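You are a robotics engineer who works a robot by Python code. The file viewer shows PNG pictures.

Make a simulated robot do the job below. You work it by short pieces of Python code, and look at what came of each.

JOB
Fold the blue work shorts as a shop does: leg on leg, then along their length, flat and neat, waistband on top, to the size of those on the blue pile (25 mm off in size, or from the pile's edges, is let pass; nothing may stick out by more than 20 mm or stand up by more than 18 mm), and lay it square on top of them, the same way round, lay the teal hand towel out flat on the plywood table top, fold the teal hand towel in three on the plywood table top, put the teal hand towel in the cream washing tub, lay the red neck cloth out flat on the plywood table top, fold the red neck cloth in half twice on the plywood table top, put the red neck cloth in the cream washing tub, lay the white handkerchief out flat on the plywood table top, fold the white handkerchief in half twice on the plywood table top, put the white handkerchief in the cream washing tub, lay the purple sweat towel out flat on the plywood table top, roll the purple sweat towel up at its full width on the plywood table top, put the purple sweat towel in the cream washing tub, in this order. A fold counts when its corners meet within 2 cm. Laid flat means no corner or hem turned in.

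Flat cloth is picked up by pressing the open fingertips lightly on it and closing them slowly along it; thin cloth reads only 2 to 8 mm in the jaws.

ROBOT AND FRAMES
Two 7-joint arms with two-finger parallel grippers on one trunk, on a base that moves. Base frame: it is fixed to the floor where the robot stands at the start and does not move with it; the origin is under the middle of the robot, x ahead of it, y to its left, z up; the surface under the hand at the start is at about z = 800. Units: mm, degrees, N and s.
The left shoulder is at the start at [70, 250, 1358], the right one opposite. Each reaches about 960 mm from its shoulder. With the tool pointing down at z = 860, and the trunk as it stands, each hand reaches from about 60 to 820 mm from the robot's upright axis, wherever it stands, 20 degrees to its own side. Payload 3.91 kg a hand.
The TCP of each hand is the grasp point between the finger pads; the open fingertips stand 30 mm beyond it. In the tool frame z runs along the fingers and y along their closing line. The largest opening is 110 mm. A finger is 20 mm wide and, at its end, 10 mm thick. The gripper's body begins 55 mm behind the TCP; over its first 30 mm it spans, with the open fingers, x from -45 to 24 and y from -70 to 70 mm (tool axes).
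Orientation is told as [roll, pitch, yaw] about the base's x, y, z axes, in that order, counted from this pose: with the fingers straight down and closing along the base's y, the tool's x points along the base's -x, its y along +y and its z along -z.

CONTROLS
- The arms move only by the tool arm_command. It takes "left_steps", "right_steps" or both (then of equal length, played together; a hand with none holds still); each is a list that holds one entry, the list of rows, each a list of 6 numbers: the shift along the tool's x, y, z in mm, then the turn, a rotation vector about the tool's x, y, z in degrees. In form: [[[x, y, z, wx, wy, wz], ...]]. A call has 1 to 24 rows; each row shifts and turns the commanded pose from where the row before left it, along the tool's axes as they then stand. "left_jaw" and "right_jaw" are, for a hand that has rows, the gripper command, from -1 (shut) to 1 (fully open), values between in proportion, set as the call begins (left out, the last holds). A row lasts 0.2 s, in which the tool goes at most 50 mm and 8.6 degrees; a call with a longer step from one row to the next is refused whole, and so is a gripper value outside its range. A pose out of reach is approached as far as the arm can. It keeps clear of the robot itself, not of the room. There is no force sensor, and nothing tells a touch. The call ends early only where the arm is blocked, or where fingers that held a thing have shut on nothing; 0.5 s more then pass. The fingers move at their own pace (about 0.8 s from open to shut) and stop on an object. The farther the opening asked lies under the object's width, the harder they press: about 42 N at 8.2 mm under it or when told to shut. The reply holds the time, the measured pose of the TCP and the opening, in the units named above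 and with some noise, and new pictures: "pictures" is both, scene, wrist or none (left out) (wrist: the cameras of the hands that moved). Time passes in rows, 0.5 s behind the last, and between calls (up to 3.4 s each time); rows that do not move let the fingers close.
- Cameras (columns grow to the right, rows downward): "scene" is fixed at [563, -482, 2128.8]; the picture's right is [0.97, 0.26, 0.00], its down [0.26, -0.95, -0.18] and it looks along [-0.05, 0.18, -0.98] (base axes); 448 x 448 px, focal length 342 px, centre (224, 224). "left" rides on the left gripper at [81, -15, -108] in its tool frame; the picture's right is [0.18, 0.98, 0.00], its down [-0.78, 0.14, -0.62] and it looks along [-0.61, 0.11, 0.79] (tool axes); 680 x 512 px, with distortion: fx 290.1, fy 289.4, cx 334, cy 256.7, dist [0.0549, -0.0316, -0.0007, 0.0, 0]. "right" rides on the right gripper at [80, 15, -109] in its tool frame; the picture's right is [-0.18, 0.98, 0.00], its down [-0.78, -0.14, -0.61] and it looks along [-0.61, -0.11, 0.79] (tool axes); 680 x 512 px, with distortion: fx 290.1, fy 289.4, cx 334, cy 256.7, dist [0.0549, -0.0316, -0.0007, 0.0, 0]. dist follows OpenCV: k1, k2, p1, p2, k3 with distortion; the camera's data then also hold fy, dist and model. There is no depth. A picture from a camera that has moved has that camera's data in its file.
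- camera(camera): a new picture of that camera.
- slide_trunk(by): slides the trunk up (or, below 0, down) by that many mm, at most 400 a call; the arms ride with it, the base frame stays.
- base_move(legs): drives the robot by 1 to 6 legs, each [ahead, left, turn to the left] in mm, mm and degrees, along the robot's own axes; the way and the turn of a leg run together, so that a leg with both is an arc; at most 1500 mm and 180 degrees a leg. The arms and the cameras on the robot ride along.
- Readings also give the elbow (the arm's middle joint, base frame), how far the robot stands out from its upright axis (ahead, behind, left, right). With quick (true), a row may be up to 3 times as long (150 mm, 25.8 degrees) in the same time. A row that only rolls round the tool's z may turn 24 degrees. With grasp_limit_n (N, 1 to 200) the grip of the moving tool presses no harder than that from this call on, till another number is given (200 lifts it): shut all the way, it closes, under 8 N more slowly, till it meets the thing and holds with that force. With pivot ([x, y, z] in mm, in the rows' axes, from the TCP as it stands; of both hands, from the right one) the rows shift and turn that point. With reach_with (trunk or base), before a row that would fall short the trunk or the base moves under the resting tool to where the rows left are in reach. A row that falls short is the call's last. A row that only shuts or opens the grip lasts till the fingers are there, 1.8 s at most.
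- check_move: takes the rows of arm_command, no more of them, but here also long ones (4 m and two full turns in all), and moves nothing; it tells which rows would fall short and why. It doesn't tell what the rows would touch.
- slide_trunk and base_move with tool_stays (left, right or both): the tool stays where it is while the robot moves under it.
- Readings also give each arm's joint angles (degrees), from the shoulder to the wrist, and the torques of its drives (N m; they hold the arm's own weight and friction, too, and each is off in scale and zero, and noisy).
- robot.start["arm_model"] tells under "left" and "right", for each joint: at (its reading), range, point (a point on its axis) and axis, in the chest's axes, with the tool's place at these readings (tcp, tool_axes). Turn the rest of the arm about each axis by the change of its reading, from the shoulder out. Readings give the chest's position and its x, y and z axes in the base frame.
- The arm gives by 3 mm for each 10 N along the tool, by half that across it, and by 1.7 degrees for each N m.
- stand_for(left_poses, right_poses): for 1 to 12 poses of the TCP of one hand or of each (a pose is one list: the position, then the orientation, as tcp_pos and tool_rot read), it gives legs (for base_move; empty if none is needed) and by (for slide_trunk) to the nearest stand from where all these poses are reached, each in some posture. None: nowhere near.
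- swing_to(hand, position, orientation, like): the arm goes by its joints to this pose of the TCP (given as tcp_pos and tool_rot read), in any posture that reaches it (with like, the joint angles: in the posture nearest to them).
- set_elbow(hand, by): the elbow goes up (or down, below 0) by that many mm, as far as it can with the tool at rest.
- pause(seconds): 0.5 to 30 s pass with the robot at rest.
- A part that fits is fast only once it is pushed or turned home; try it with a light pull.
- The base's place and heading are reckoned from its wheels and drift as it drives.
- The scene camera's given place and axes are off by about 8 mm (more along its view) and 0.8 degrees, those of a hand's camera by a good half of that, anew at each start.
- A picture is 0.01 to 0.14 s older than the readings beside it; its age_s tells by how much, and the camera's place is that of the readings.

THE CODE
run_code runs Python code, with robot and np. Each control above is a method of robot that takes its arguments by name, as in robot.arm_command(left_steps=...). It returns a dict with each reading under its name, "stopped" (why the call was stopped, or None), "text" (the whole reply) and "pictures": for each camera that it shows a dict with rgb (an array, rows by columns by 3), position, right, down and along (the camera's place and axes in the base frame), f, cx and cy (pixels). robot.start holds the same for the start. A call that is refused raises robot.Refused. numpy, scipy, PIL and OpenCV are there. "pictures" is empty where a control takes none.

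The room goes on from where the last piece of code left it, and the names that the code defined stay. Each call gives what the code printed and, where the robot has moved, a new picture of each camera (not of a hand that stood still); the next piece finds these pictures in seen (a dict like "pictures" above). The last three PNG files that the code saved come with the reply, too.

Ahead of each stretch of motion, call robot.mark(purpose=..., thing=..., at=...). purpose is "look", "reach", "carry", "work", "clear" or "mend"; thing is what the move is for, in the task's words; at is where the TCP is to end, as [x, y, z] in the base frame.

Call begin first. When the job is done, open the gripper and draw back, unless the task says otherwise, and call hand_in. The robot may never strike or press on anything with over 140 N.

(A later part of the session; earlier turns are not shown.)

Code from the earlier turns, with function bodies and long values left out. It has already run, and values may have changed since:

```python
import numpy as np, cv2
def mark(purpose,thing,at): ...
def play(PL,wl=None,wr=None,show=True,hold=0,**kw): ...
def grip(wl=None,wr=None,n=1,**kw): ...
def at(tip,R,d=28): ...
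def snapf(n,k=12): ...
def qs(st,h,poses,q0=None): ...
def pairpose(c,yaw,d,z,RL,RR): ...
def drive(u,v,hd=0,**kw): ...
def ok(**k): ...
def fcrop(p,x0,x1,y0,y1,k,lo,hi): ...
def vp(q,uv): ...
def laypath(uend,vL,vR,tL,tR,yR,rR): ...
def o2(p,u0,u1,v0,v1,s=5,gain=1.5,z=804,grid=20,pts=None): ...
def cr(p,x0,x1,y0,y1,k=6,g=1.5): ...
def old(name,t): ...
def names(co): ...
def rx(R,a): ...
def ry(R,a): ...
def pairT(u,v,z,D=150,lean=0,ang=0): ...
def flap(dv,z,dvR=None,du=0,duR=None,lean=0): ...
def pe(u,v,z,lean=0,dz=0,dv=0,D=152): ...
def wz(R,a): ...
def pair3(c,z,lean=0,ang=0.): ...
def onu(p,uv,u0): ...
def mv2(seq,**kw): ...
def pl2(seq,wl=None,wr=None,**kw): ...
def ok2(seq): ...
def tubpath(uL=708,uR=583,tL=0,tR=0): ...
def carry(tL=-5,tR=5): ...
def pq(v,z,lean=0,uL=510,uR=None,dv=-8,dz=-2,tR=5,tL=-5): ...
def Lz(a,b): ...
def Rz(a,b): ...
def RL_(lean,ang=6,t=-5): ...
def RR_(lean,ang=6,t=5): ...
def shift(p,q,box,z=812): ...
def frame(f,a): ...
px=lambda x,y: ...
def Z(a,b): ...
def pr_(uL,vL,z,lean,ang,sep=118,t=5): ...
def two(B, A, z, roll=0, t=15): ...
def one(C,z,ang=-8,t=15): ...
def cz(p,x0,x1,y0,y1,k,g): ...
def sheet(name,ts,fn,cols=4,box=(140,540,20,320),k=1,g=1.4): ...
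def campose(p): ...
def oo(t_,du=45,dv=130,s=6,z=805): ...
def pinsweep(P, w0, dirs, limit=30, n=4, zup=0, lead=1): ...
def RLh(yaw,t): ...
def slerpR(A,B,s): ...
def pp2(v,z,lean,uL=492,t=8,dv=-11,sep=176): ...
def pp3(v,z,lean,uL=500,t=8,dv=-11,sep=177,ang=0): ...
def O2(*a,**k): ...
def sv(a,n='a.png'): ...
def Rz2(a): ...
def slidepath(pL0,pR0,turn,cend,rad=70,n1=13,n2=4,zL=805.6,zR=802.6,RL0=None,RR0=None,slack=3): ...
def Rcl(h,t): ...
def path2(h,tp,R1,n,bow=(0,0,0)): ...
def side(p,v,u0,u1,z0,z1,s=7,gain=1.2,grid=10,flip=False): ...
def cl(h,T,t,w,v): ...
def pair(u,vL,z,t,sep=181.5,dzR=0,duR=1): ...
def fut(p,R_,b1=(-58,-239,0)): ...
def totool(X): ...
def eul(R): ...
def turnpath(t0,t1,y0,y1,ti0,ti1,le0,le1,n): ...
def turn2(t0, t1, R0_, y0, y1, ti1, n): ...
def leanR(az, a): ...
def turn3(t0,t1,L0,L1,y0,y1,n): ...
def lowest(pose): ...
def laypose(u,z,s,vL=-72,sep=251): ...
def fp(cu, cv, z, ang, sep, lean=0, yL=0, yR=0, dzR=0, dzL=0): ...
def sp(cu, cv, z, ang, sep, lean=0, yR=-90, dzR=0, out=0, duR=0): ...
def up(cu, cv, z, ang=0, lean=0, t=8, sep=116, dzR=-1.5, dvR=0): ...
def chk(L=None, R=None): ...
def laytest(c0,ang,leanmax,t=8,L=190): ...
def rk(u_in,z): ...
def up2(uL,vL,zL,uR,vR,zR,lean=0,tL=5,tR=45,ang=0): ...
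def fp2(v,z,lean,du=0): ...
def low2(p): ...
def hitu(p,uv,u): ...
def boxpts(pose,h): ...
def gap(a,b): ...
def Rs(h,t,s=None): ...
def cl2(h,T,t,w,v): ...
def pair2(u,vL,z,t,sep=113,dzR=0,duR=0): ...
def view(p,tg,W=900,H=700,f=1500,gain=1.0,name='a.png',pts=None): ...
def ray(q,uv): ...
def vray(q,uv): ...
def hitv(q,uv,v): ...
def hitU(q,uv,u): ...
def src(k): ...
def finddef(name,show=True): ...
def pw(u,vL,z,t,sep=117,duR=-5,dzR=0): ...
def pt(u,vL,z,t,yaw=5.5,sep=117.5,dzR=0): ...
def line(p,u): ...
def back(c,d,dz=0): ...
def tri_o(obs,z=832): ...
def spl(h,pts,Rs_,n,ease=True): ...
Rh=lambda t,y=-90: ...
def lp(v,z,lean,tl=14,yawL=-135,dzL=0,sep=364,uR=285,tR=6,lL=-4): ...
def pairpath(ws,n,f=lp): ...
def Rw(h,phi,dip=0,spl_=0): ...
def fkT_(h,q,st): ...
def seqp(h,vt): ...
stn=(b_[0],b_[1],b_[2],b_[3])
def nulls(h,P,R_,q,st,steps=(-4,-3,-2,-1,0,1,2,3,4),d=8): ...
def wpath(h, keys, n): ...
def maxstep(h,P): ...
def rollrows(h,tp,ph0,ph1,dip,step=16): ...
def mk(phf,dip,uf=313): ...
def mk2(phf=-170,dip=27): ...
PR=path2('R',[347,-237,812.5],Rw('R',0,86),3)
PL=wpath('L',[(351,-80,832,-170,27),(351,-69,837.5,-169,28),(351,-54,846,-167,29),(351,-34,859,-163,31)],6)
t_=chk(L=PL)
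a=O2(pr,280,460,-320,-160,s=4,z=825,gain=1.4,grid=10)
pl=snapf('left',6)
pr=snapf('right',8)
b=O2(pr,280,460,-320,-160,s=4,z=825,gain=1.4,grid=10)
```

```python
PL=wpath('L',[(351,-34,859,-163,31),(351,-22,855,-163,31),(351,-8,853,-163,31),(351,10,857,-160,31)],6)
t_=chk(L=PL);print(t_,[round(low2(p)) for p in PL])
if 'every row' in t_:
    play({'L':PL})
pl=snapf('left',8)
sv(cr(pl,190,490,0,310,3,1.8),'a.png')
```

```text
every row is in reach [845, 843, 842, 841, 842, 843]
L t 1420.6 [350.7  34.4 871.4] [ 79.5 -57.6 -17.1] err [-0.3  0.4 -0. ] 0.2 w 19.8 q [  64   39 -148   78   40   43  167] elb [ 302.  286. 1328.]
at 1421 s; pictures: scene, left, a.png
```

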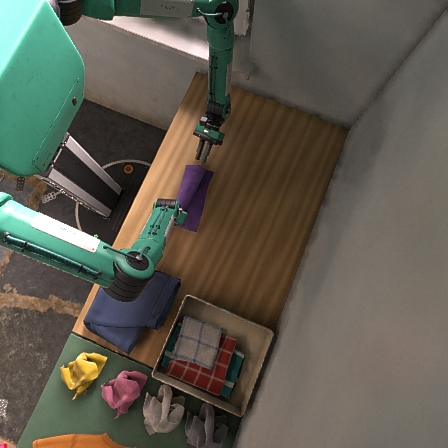

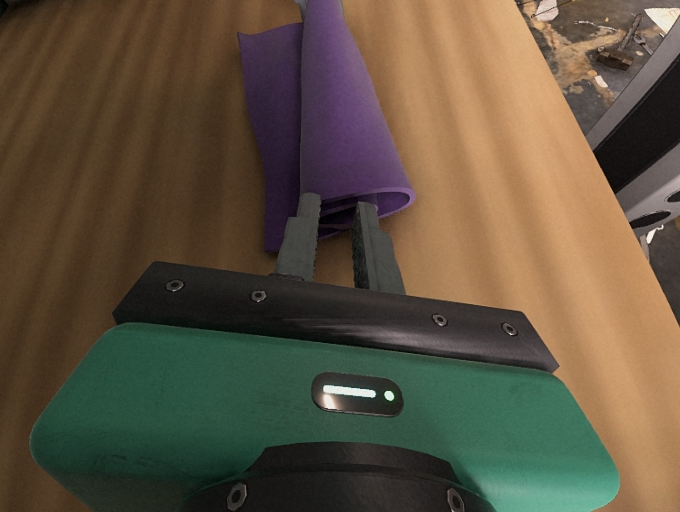

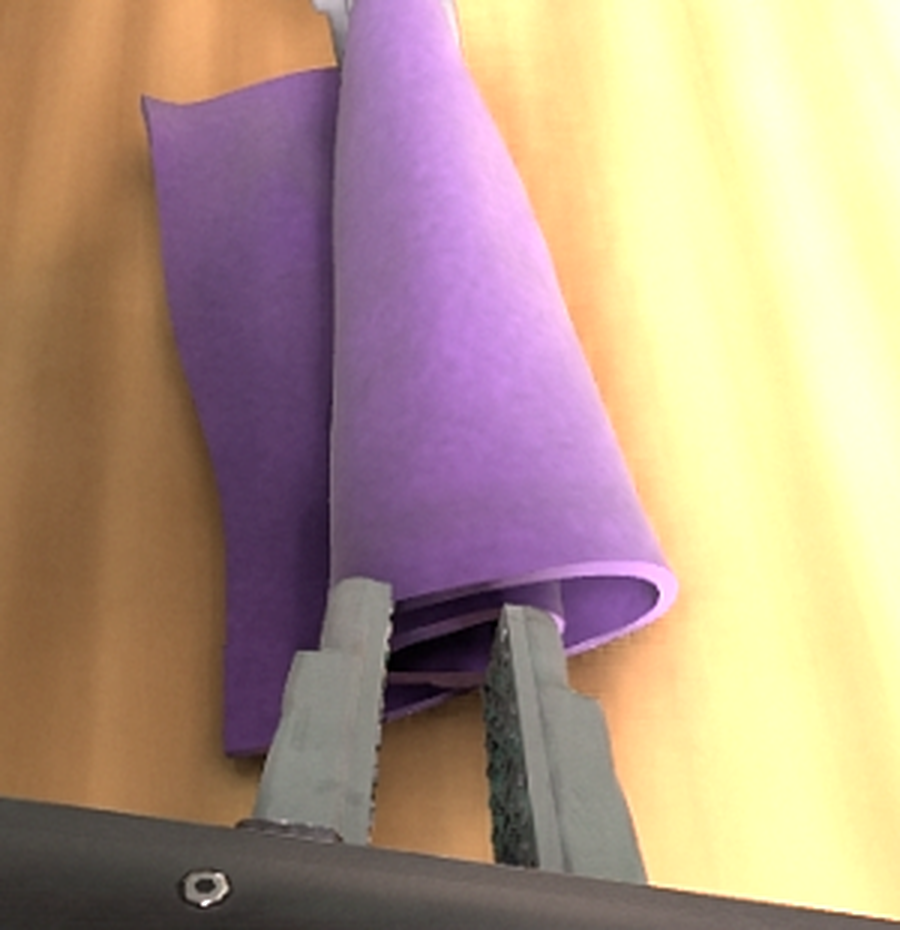

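```python
pl=snapf('left',12); ps=snapf('scene',10)
a=O2(pl,260,460,-200,40,s=3,z=820,gain=1.9,grid=10)
b=O2(ps,260,460,-200,40,s=3,z=820,gain=1.4,grid=10)
sv(np.hstack([a,b]),'a.png')
```

```text
at 1421 s; pictures: _o.png, a.png
```

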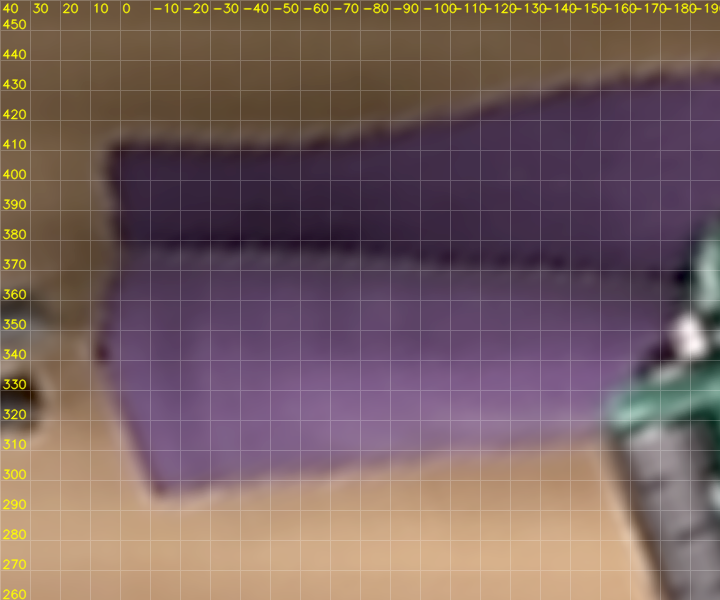

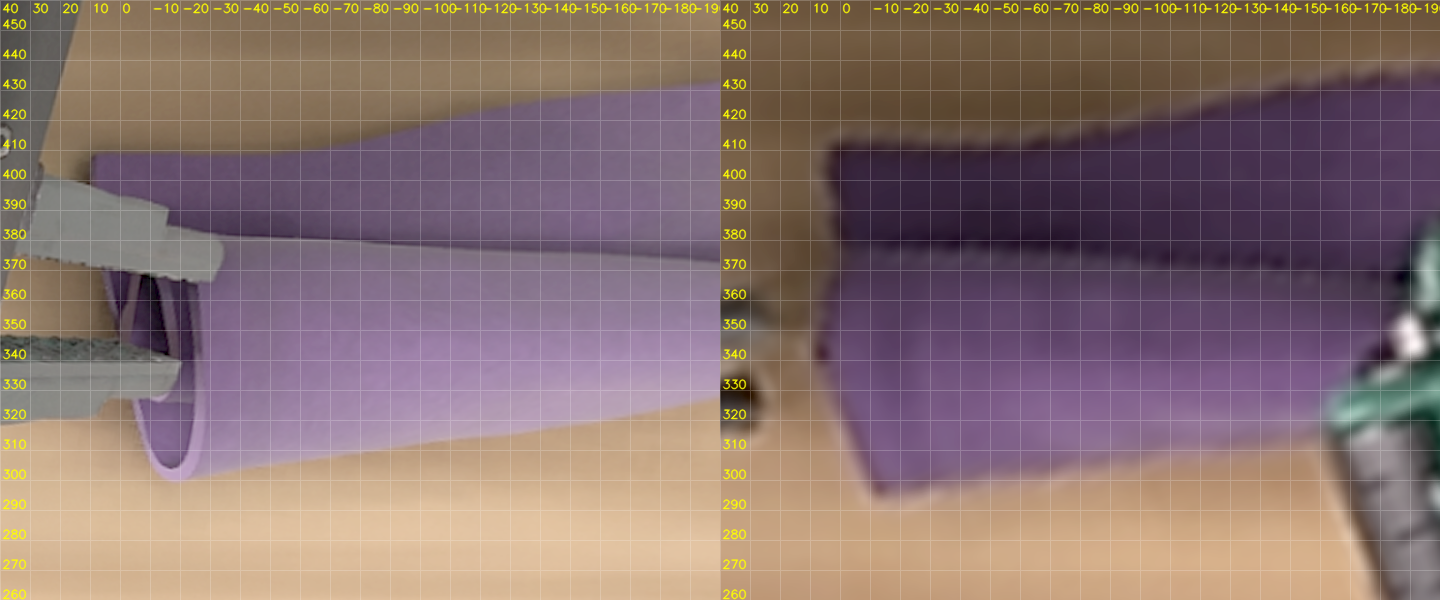

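```python
mark('mend','purple sweat towel',[343,-36,848])
PL=wpath('L',[(351,10,857,-160,31),(349,-5,886,-122,45),(346,-25,898,-82,59),(344,-35,890,-41,73),(343,-38,868,0,86)],22)
print(maxstep('L',PL),[round(low2(p)) for p in PL])
t_=chk(L=PL);print(t_)
o=qs(stn,'L',PL);print([int(x[3][3][1]) for x in o],o[-1][0].round())
if 'every row' in t_ and maxstep('L',PL)[1]<8.55:
    play({'L':PL[:8]})
    play({'L':PL[8:]},104,None)
    pl=snapf('left',10)
    a=O2(pl,260,460,-130,40,s=4,z=820,gain=1.9,grid=10)
```

```text
[8.3 7.9] [850, 857, 865, 873, 882, 890, 899, 909, 919, 928, 932, 935, 939, 943, 946, 949, 952, 954, 954, 954, 952, 949]
left hand would fall short: row 11 (row 11: joint 3 at its end (1 is at the shoulder); short by 4.0 mm and 7.0 degrees; another posture of the arm reaches the last pose; with reach_with the robot looks for a place from which the rows are in reach)
[304, 311, 314, 316, 315, 313, 309, 303, 295, 288, 281, 281, 302, 328, 332, 329, 325, 319, 312, 305, 298, 291] [ 35.  41. -85. 103.  43. -66. -22.]
at 1421 s; pictures: scene
```

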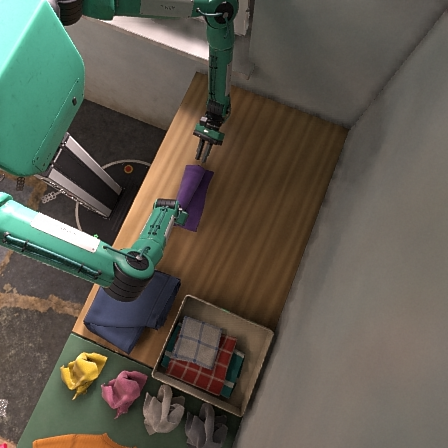

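```python
P1=wpath('L',[(351,10,857,-160,31),(349,-8,884,-146,36),(346,-42,895,-132,40)],4)
P2=rollrows('L',[346,-42,895],-132,-10,40,21)
P3=wpath('L',[(346,-42,895,-10,40),(344,-40,888,-5,63),(343,-38,868,0,86)],7)
PL=P1+P2+P3
print(maxstep('L',P1),[round(low2(p)) for p in PL])
t_=chk(L=PL);print(t_)
o=qs(stn,'L',PL);print([int(x[3][3][1]) for x in o],o[-1][0].round())
if 'every row' in t_ and maxstep('L',P1)[1]<8.55:
    play({'L':P1+P2})
    pl0=snapf('left',10)
    play({'L':P3},104,None)
    pl=snapf('left',10)
    a=O2(pl,260,460,-130,40,s=4,z=820,gain=1.9,grid=10)
    sv(side(pl0,-10,280,440,790,870,s=6,gain=2.0),'a.png')
```

```text
[20.5  7.5] [859, 871, 879, 885, 886, 894, 892, 895, 902, 899, 916, 931, 945, 951, 953, 952, 949]
every row is in reach
[306, 311, 310, 304, 314, 323, 331, 339, 345, 348, 345, 340, 342, 332, 314, 293, 273] [  19.   38.  -63.  103. -144.   75.  147.]
L t 1423.6 [345.7 -20.7 912.8] [-83.5  49.4  -7.7] err [-0.3 -0.1 -0.2] 0.2 w 19.8 q [  55   50 -117   94  -23   18   68] elb [ 237.  340. 1319.]
L t 1427.3 [342.7 -36.8 895.6] [-89.9   3.9  -0.1] err [-0.3 -0.7 -0.3] 0.2 w 103.7 q [  21   39  -67  103 -143   74  149] elb [ 148.  278. 1182.]
at 1427 s; pictures: scene, left, _o.png, a.png
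```

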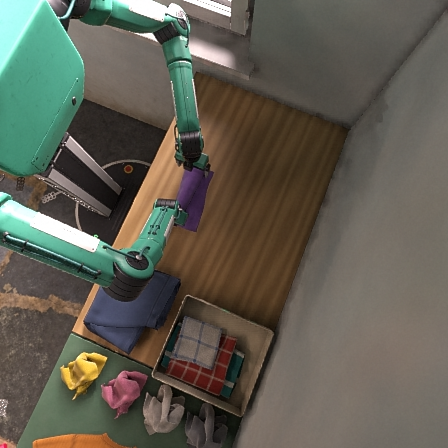

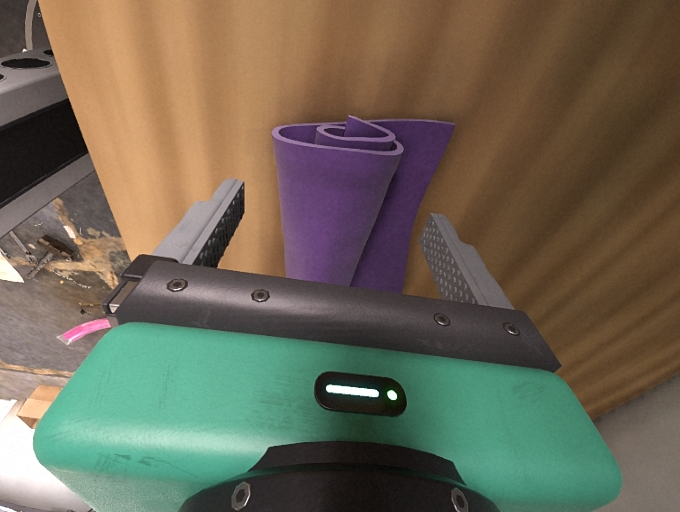

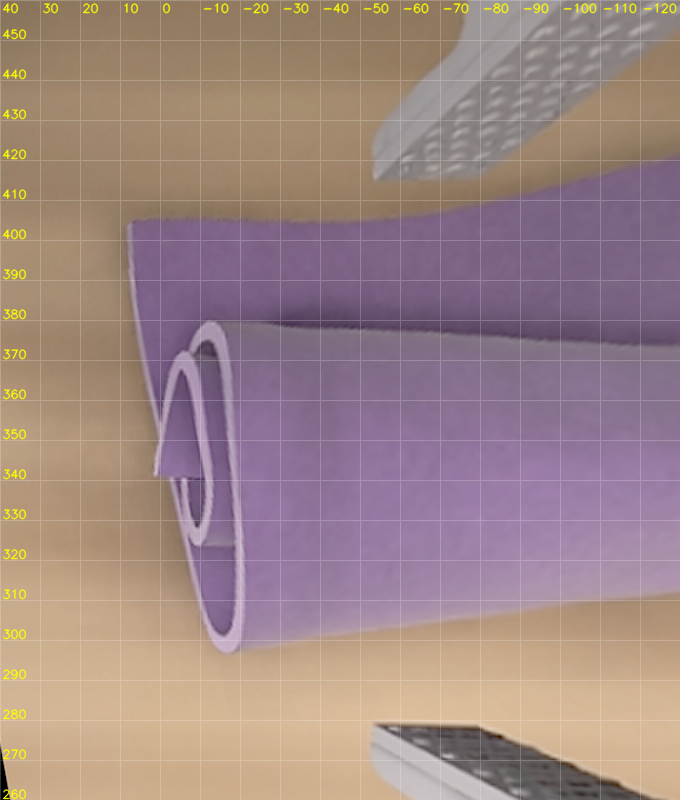

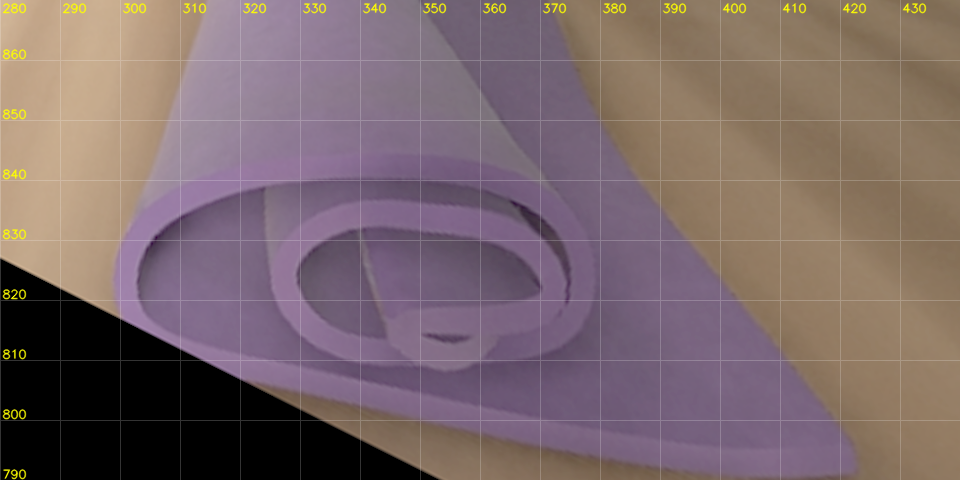

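```python
RL=Rw('L',0,86)
PL=path2('L',[341,-37,822],RL,3)
t_=chk(L=PL);print(t_)
if 'every row' in t_:
    play({'L':PL},90,None)
    PL=[at([341+11*s,-37,822-10.5*min(1,s*1.25)],RL) for s in np.linspace(0,1,7)[1:]]
    play({'L':PL},34,None)
    pl=snapf('left',10); ps=snapf('scene',8)
    a=O2(pl,280,470,-130,40,s=4,z=815,gain=1.9,grid=10)
```

```text
every row is in reach
L t 1428.3 [340.1 -35.9 849.6] [-89.9   3.8  -0.1] err [-0.9 -0.9 -0.3] 0.2 w 89.6 q [  20   36  -68   96 -144   69  148] elb [ 145.  264. 1171.]
L t 1429.9 [351.2 -35.6 839.8] [-90.    4.   -0.2] err [-0.8 -0.5  0.4] 0.2 w 34.2 q [  21   35  -68   93 -144   68  146] elb [ 150.  258. 1168.]
at 1430 s; pictures: scene, left, _o.png
```

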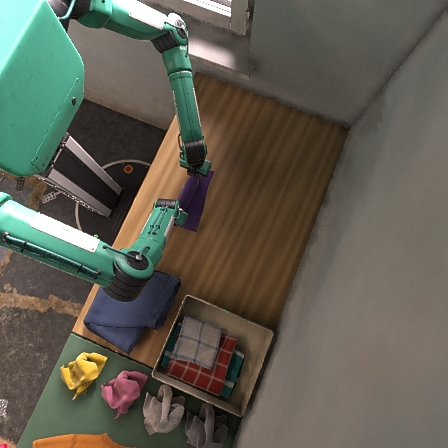

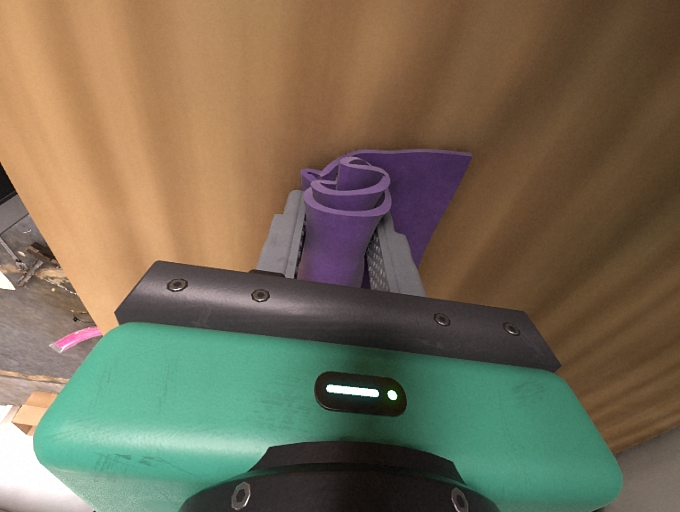

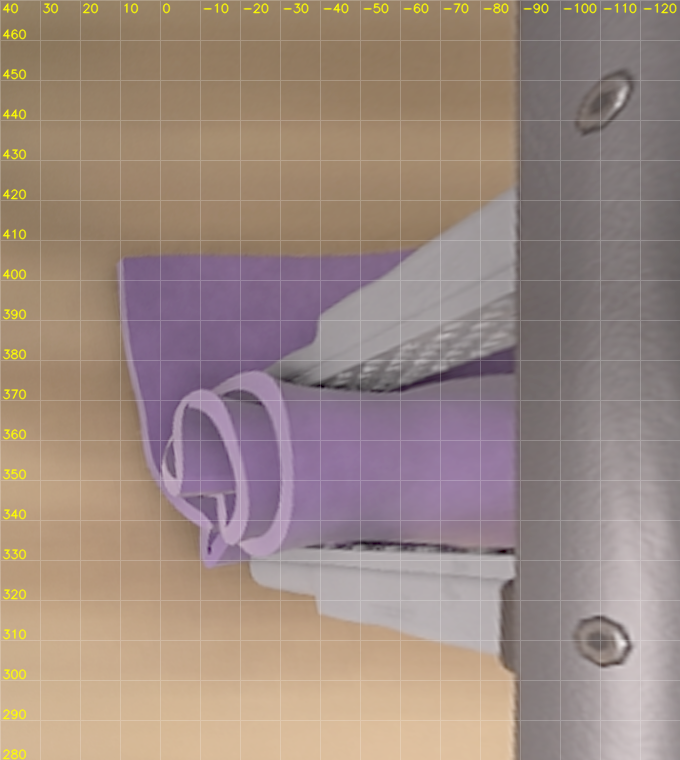

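```python
PL=[at([352,-37,817],RL),at([352,-37,825],RL),at([352,-37,832],RL)]
play({'L':PL},31,None)
pl=snapf('left',10); ps=snapf('scene',8)
a=O2(pl,280,470,-130,40,s=4,z=810,gain=1.9,grid=10)
sv(cr(pl,270,490,120,300,5,1.9),'a.png')
```

```text
L t 1431.2 [351.3 -35.8 860.1] [-90.    4.1  -0.3] err [-0.7 -0.7  0.2] 0.3 w 30.4 q [  21   36  -68   96 -143   70  146] elb [ 150.  265. 1174.]
at 1431 s; pictures: scene, left, _o.png, a.png
```

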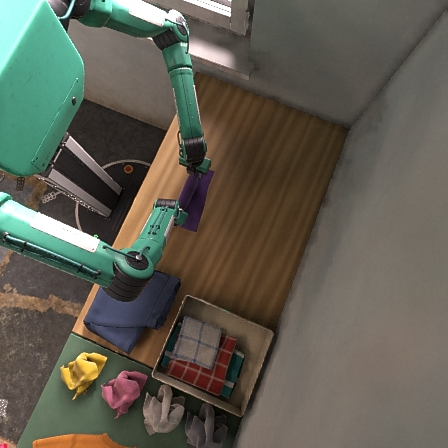

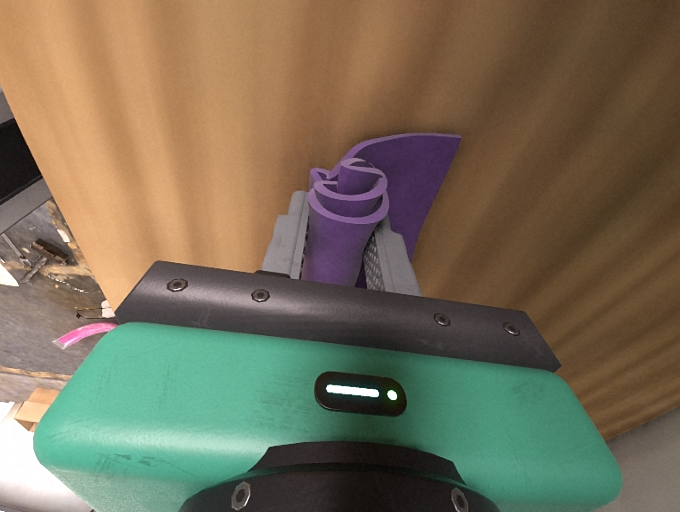

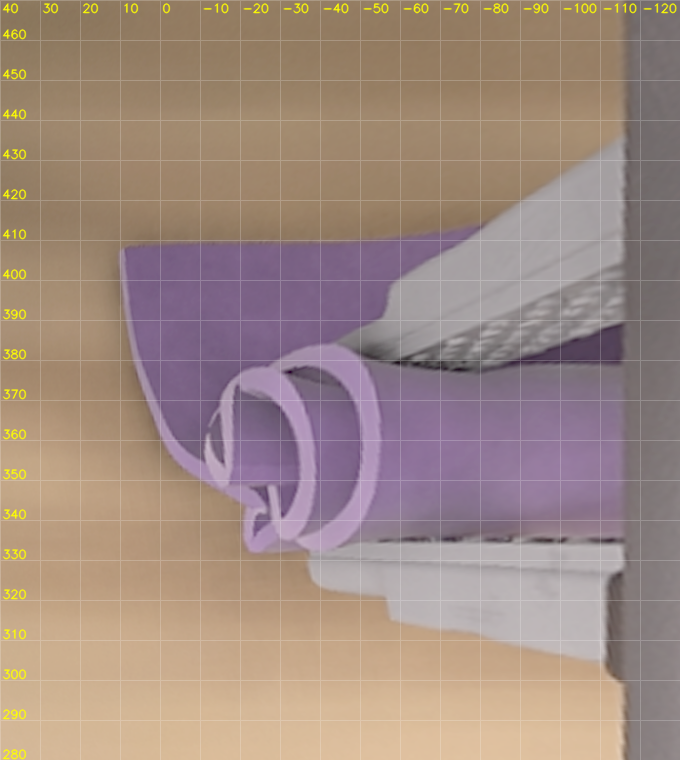

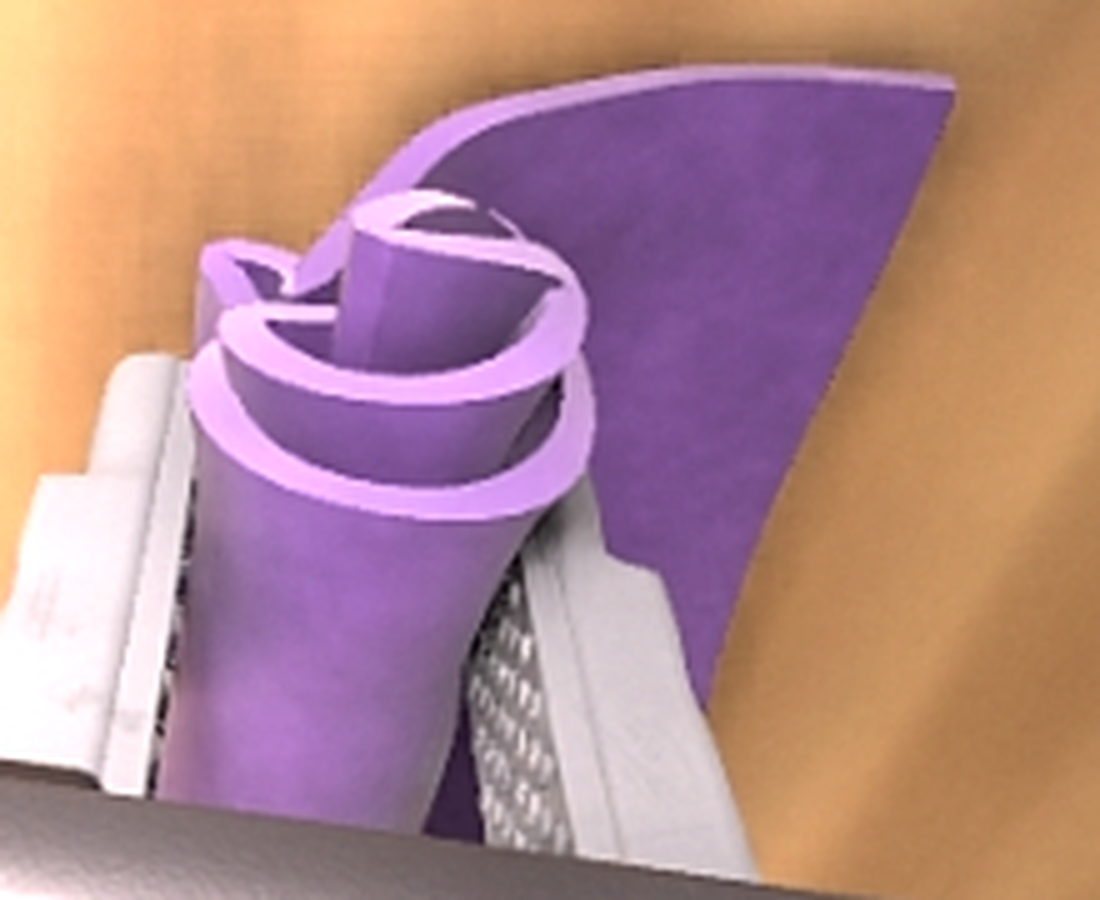

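```python
PL=[at([349,-38,840],RL),at([343,-40,849],RL),at([337,-42,856],RL)]
play({'L':PL})
pl=snapf('left',10); ps=snapf('scene',8)
a=O2(pl,280,470,-130,40,s=4,z=810,gain=1.9,grid=10)
sv(cr(pl,270,490,100,300,5,1.9),'a.png')
```

```text
L t 1432.2 [336.4 -40.5 884.1] [-90.    4.   -0.2] err [-0.6 -0.5  0.2] 0.2 w 30.4 q [  20   38  -67  102 -144   73  149] elb [ 144.  273. 1178.]
at 1432 s; pictures: scene, left, _o.png, a.png
```

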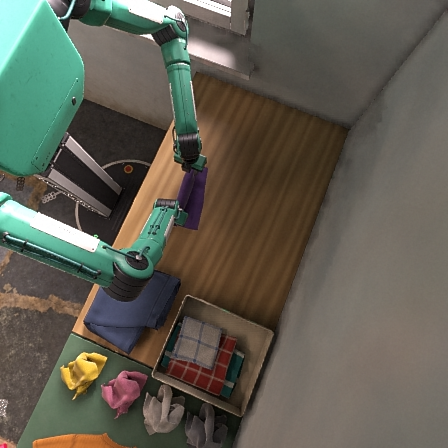

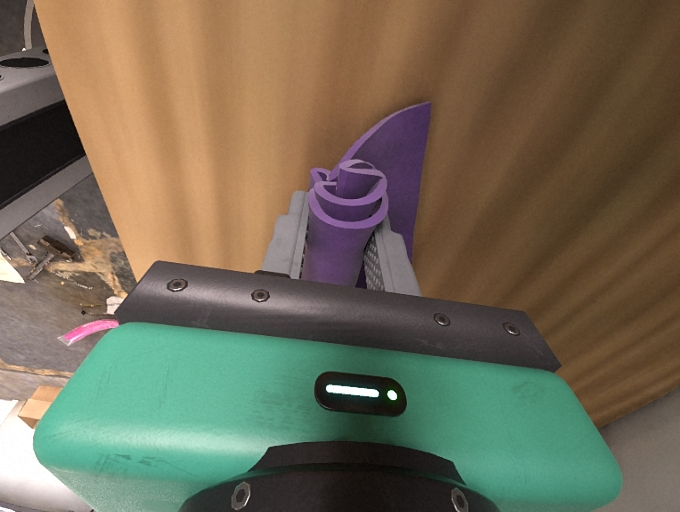

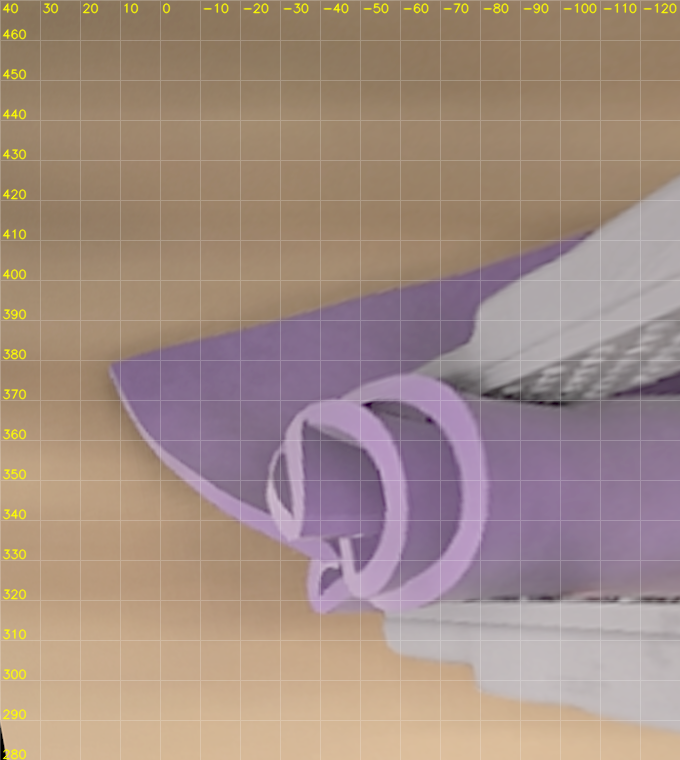

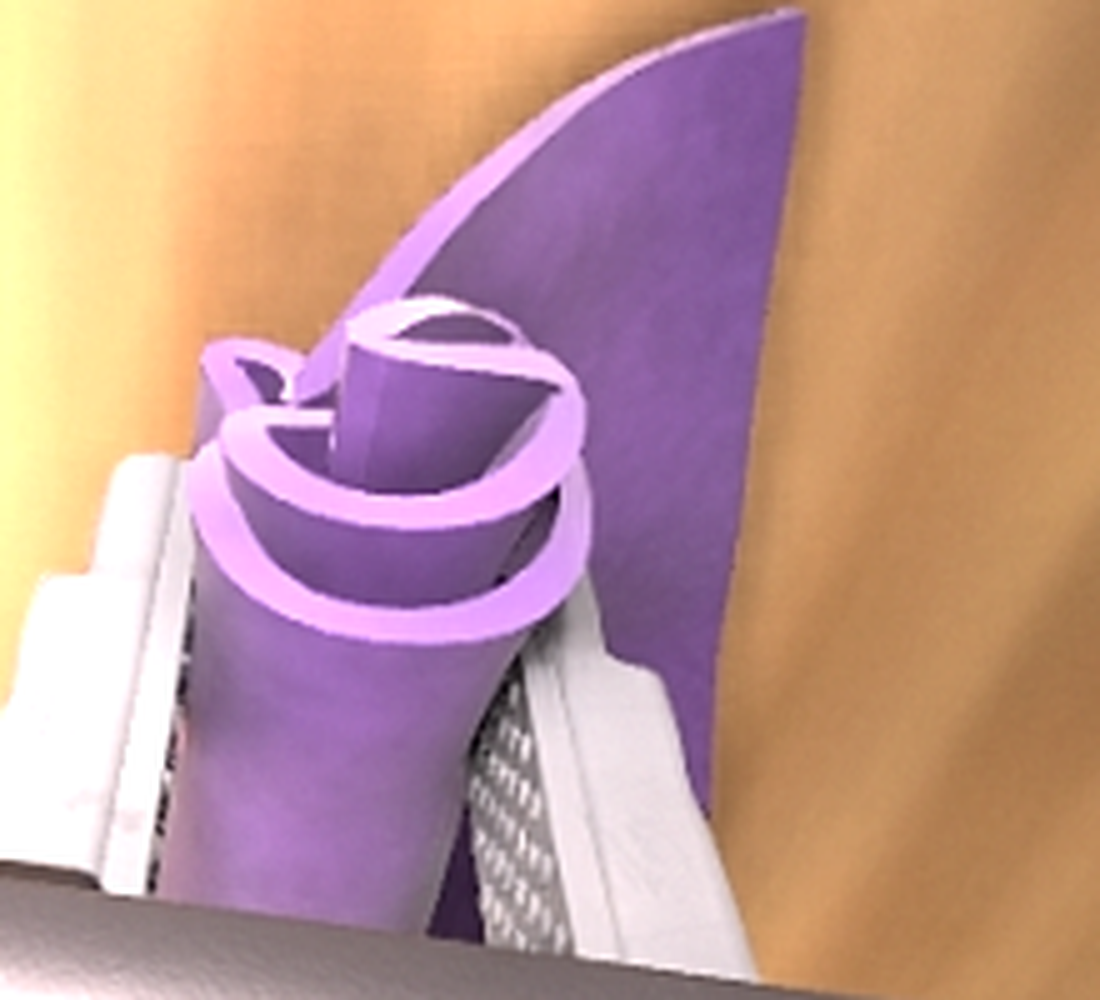

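```python
grip(wl=39,n=2)
pl=snapf('left',10); ps=snapf('scene',8)
a=O2(pl,280,470,-130,40,s=4,z=810,gain=1.9,grid=10)
sv(cr(pl,270,490,100,300,5,1.9),'a.png')
```

```text
L t 1437.6 [336.4 -40.2 884. ] [-90.    4.1  -0.3] err [-0.6 -0.2  0.1] 0.3 w 39.4 q [  20   38  -67  102 -144   73  149] elb [ 144.  274. 1178.]
at 1438 s; pictures: scene, left, _o.png, a.png
```

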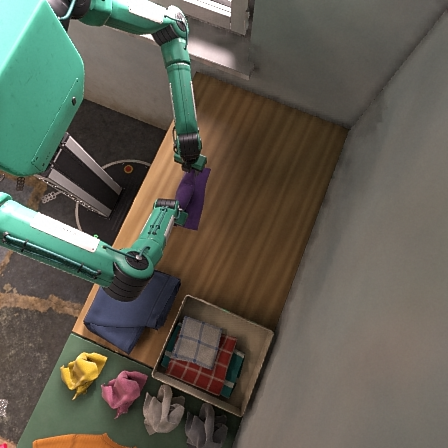

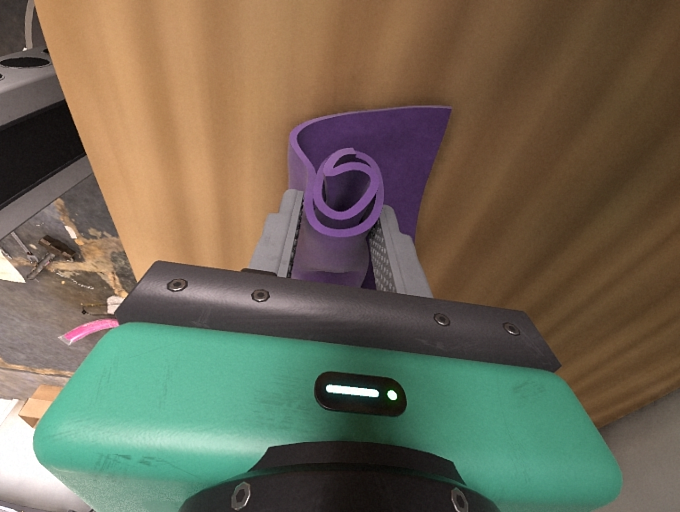

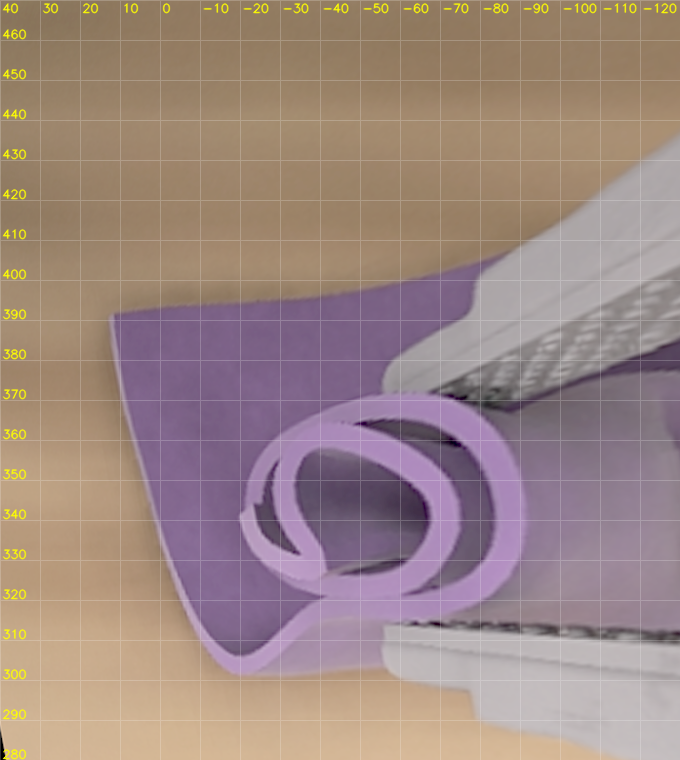

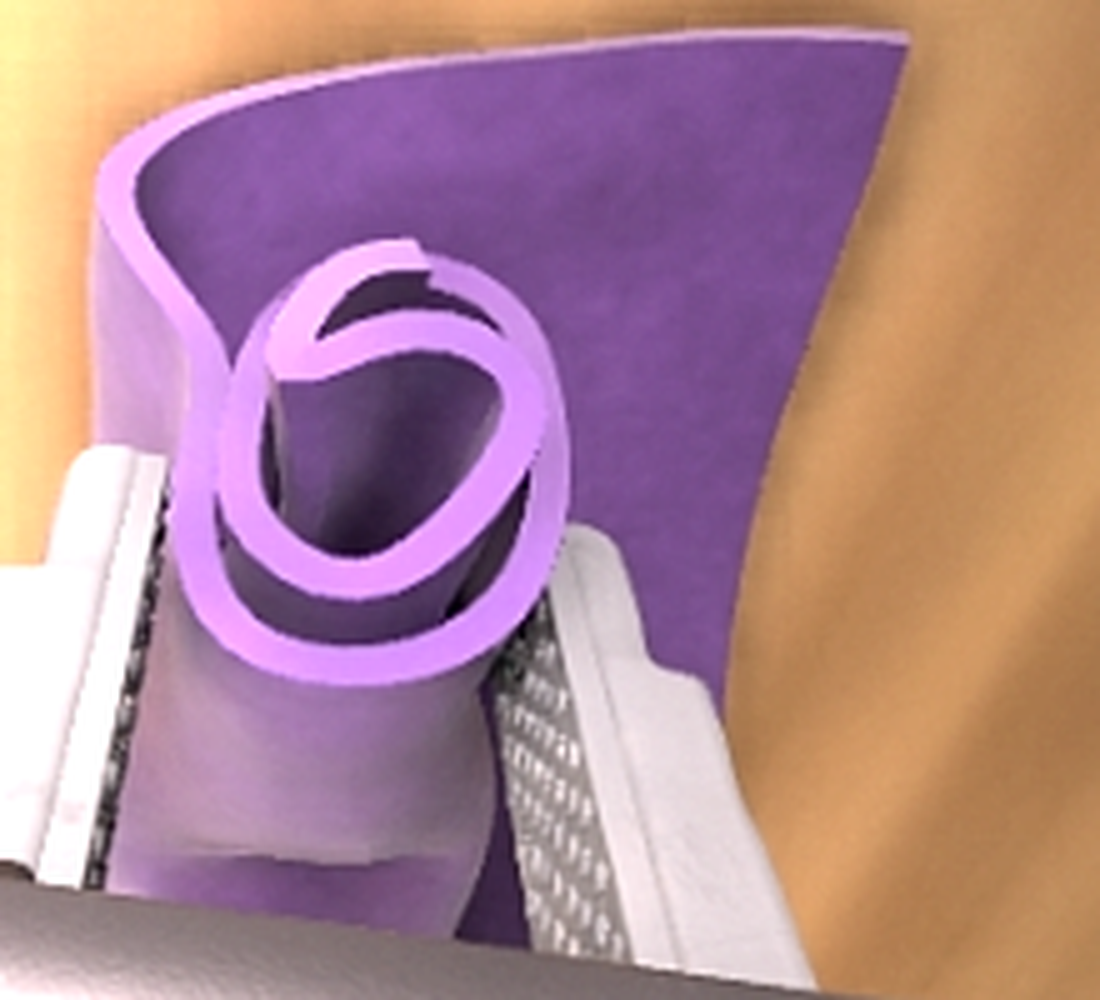

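```python
RR=Rw('R',0,86)
mark('mend','purple sweat towel',[288,-37,850])
PL=spl('L',[[312,-40,851],[295,-38,838],[286,-37,823]],[RL]*3,7)
PR=spl('R',[[322,-237,818],[300,-237,817],[286,-237,813]],[RR]*3,7)
t_=chk(L=PL,R=PR);print(t_)
if 'every row' in t_:
    play({'L':PL,'R':PR},32,None)
    pl=snapf('left',10); pr=snapf('right',8); ps=snapf('scene',8)
    a=O2(pl,230,420,-130,40,s=4,z=810,gain=1.9,grid=10)
    b=O2(pr,230,420,-320,-150,s=4,z=810,gain=1.5,grid=10)
    sv(np.hstack([a,b]),'a.png')
```

```text
every row is in reach
L t 1439.6 [284.8 -36.  851.1] [-90.    4.1   0. ] err [-1.2 -1.   0.2] 0.1 w 31.7 q [  16   39  -70  102 -149   68  152] elb [ 116.  281. 1174.]
R t 1439.6 [ 286.3 -238.   840.8] [89.9  4.1  0. ] err [ 0.3  1.  -0.1] 0.1 w 17.0 q [  59   12 -130   93   46  -48   19] elb [ 355. -528. 1269.]
at 1440 s; pictures: scene, right, left, _o.png, a.png
```

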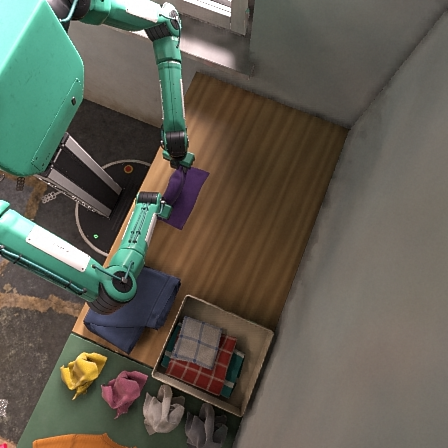

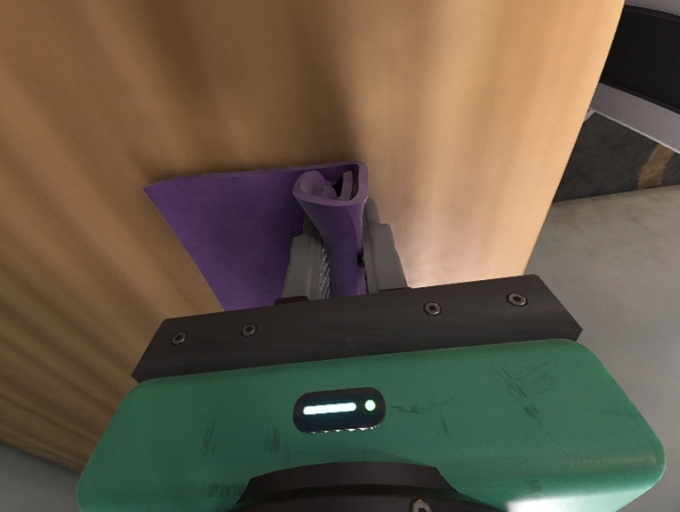

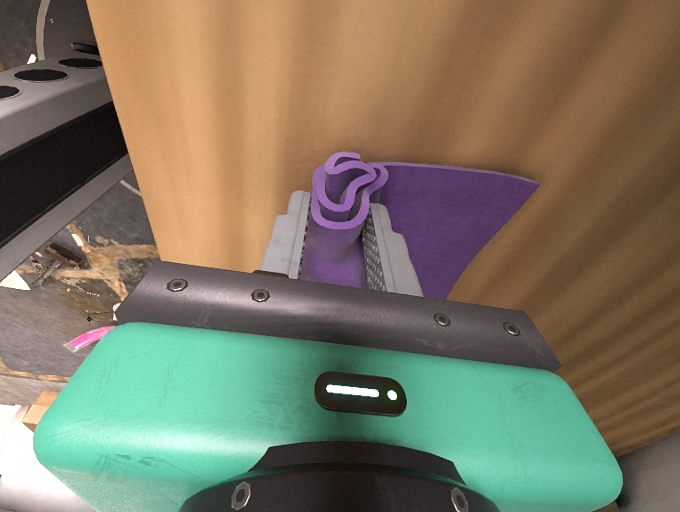

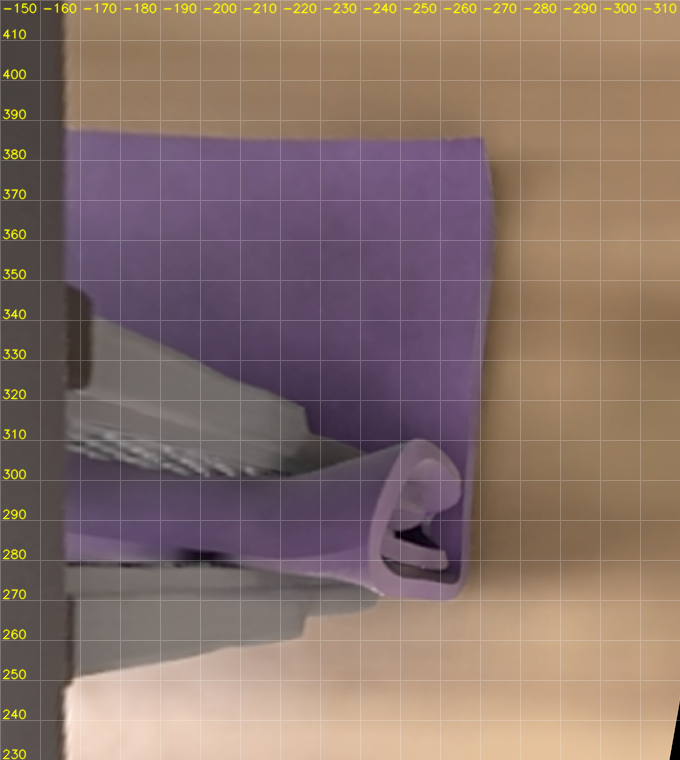

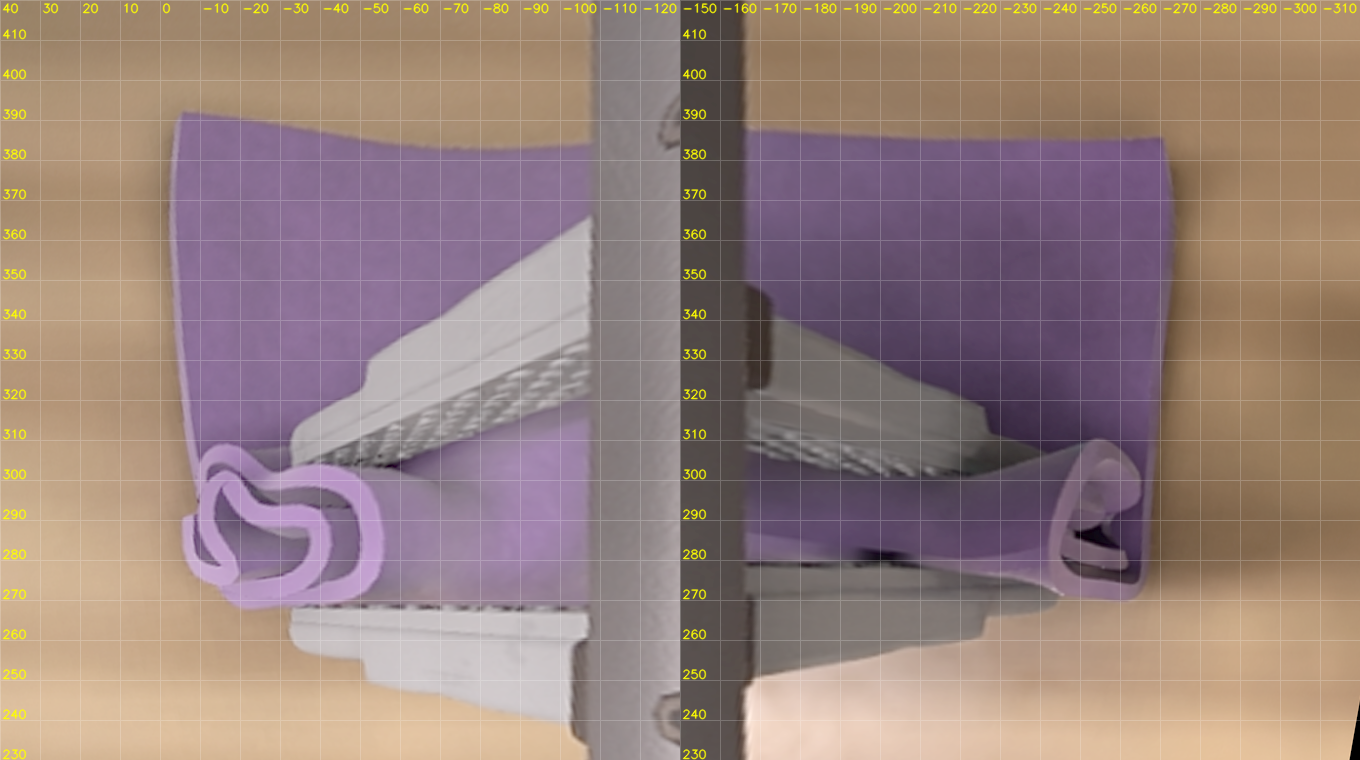

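```python
mark('work','purple sweat towel',[262,-70,895])
grip(wl=72,wr=72,n=2)
PL=spl('L',[[286,-38,848],[280,-55,868],[268,-70,870]],[RL]*3,5)
PR=spl('R',[[286,-237,845],[280,-222,867],[268,-206,869]],[RR]*3,5)
t_=chk(L=PL,R=PR);print(t_,gap(PL[-1],PR[-1]))
if 'every row' in t_:
    play({'L':PL,'R':PR})
    pl=snapf('left',10); pr=snapf('right',8); ps=snapf('scene',8)
    a=O2(pl,230,420,-150,20,s=4,z=820,gain=1.9,grid=10)
    b=O2(pr,230,420,-300,-130,s=4,z=820,gain=1.5,grid=10)
    sv(np.hstack([a,b]),'a.png')
```

```text
L t 1440.7 [284.8 -35.7 851.3] [-90.    4.1  -0.1] err [-1.2 -0.7  0.4] 0.1 w 71.7 q [  16   39  -70  102 -149   68  152] elb [ 116.  281. 1174.]
R t 1440.7 [ 286.6 -238.1  840.6] [89.9  3.9  0.3] err [ 0.6  0.8 -0.3] 0.3 w 72.3 q [  59   12 -130   93   46  -48   18] elb [ 355. -527. 1269.]
every row is in reach 57.80746016798238
L t 1442.3 [267.5 -69.1 898.4] [-90.    4.1  -0.1] err [-0.5 -1.   0.5] 0.1 w 71.7 q [  16   38  -70  111 -151   77  157] elb [ 117.  274. 1169.]
R t 1442.3 [ 268.5 -207.4  896.8] [89.8  3.9  0.2] err [ 0.5  0.5 -0.1] 0.3 w 72.3 q [  60   12 -124  101   46  -58   20] elb [ 358. -528. 1274.]
at 1442 s; pictures: scene, right, left, _o.png, a.png
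```

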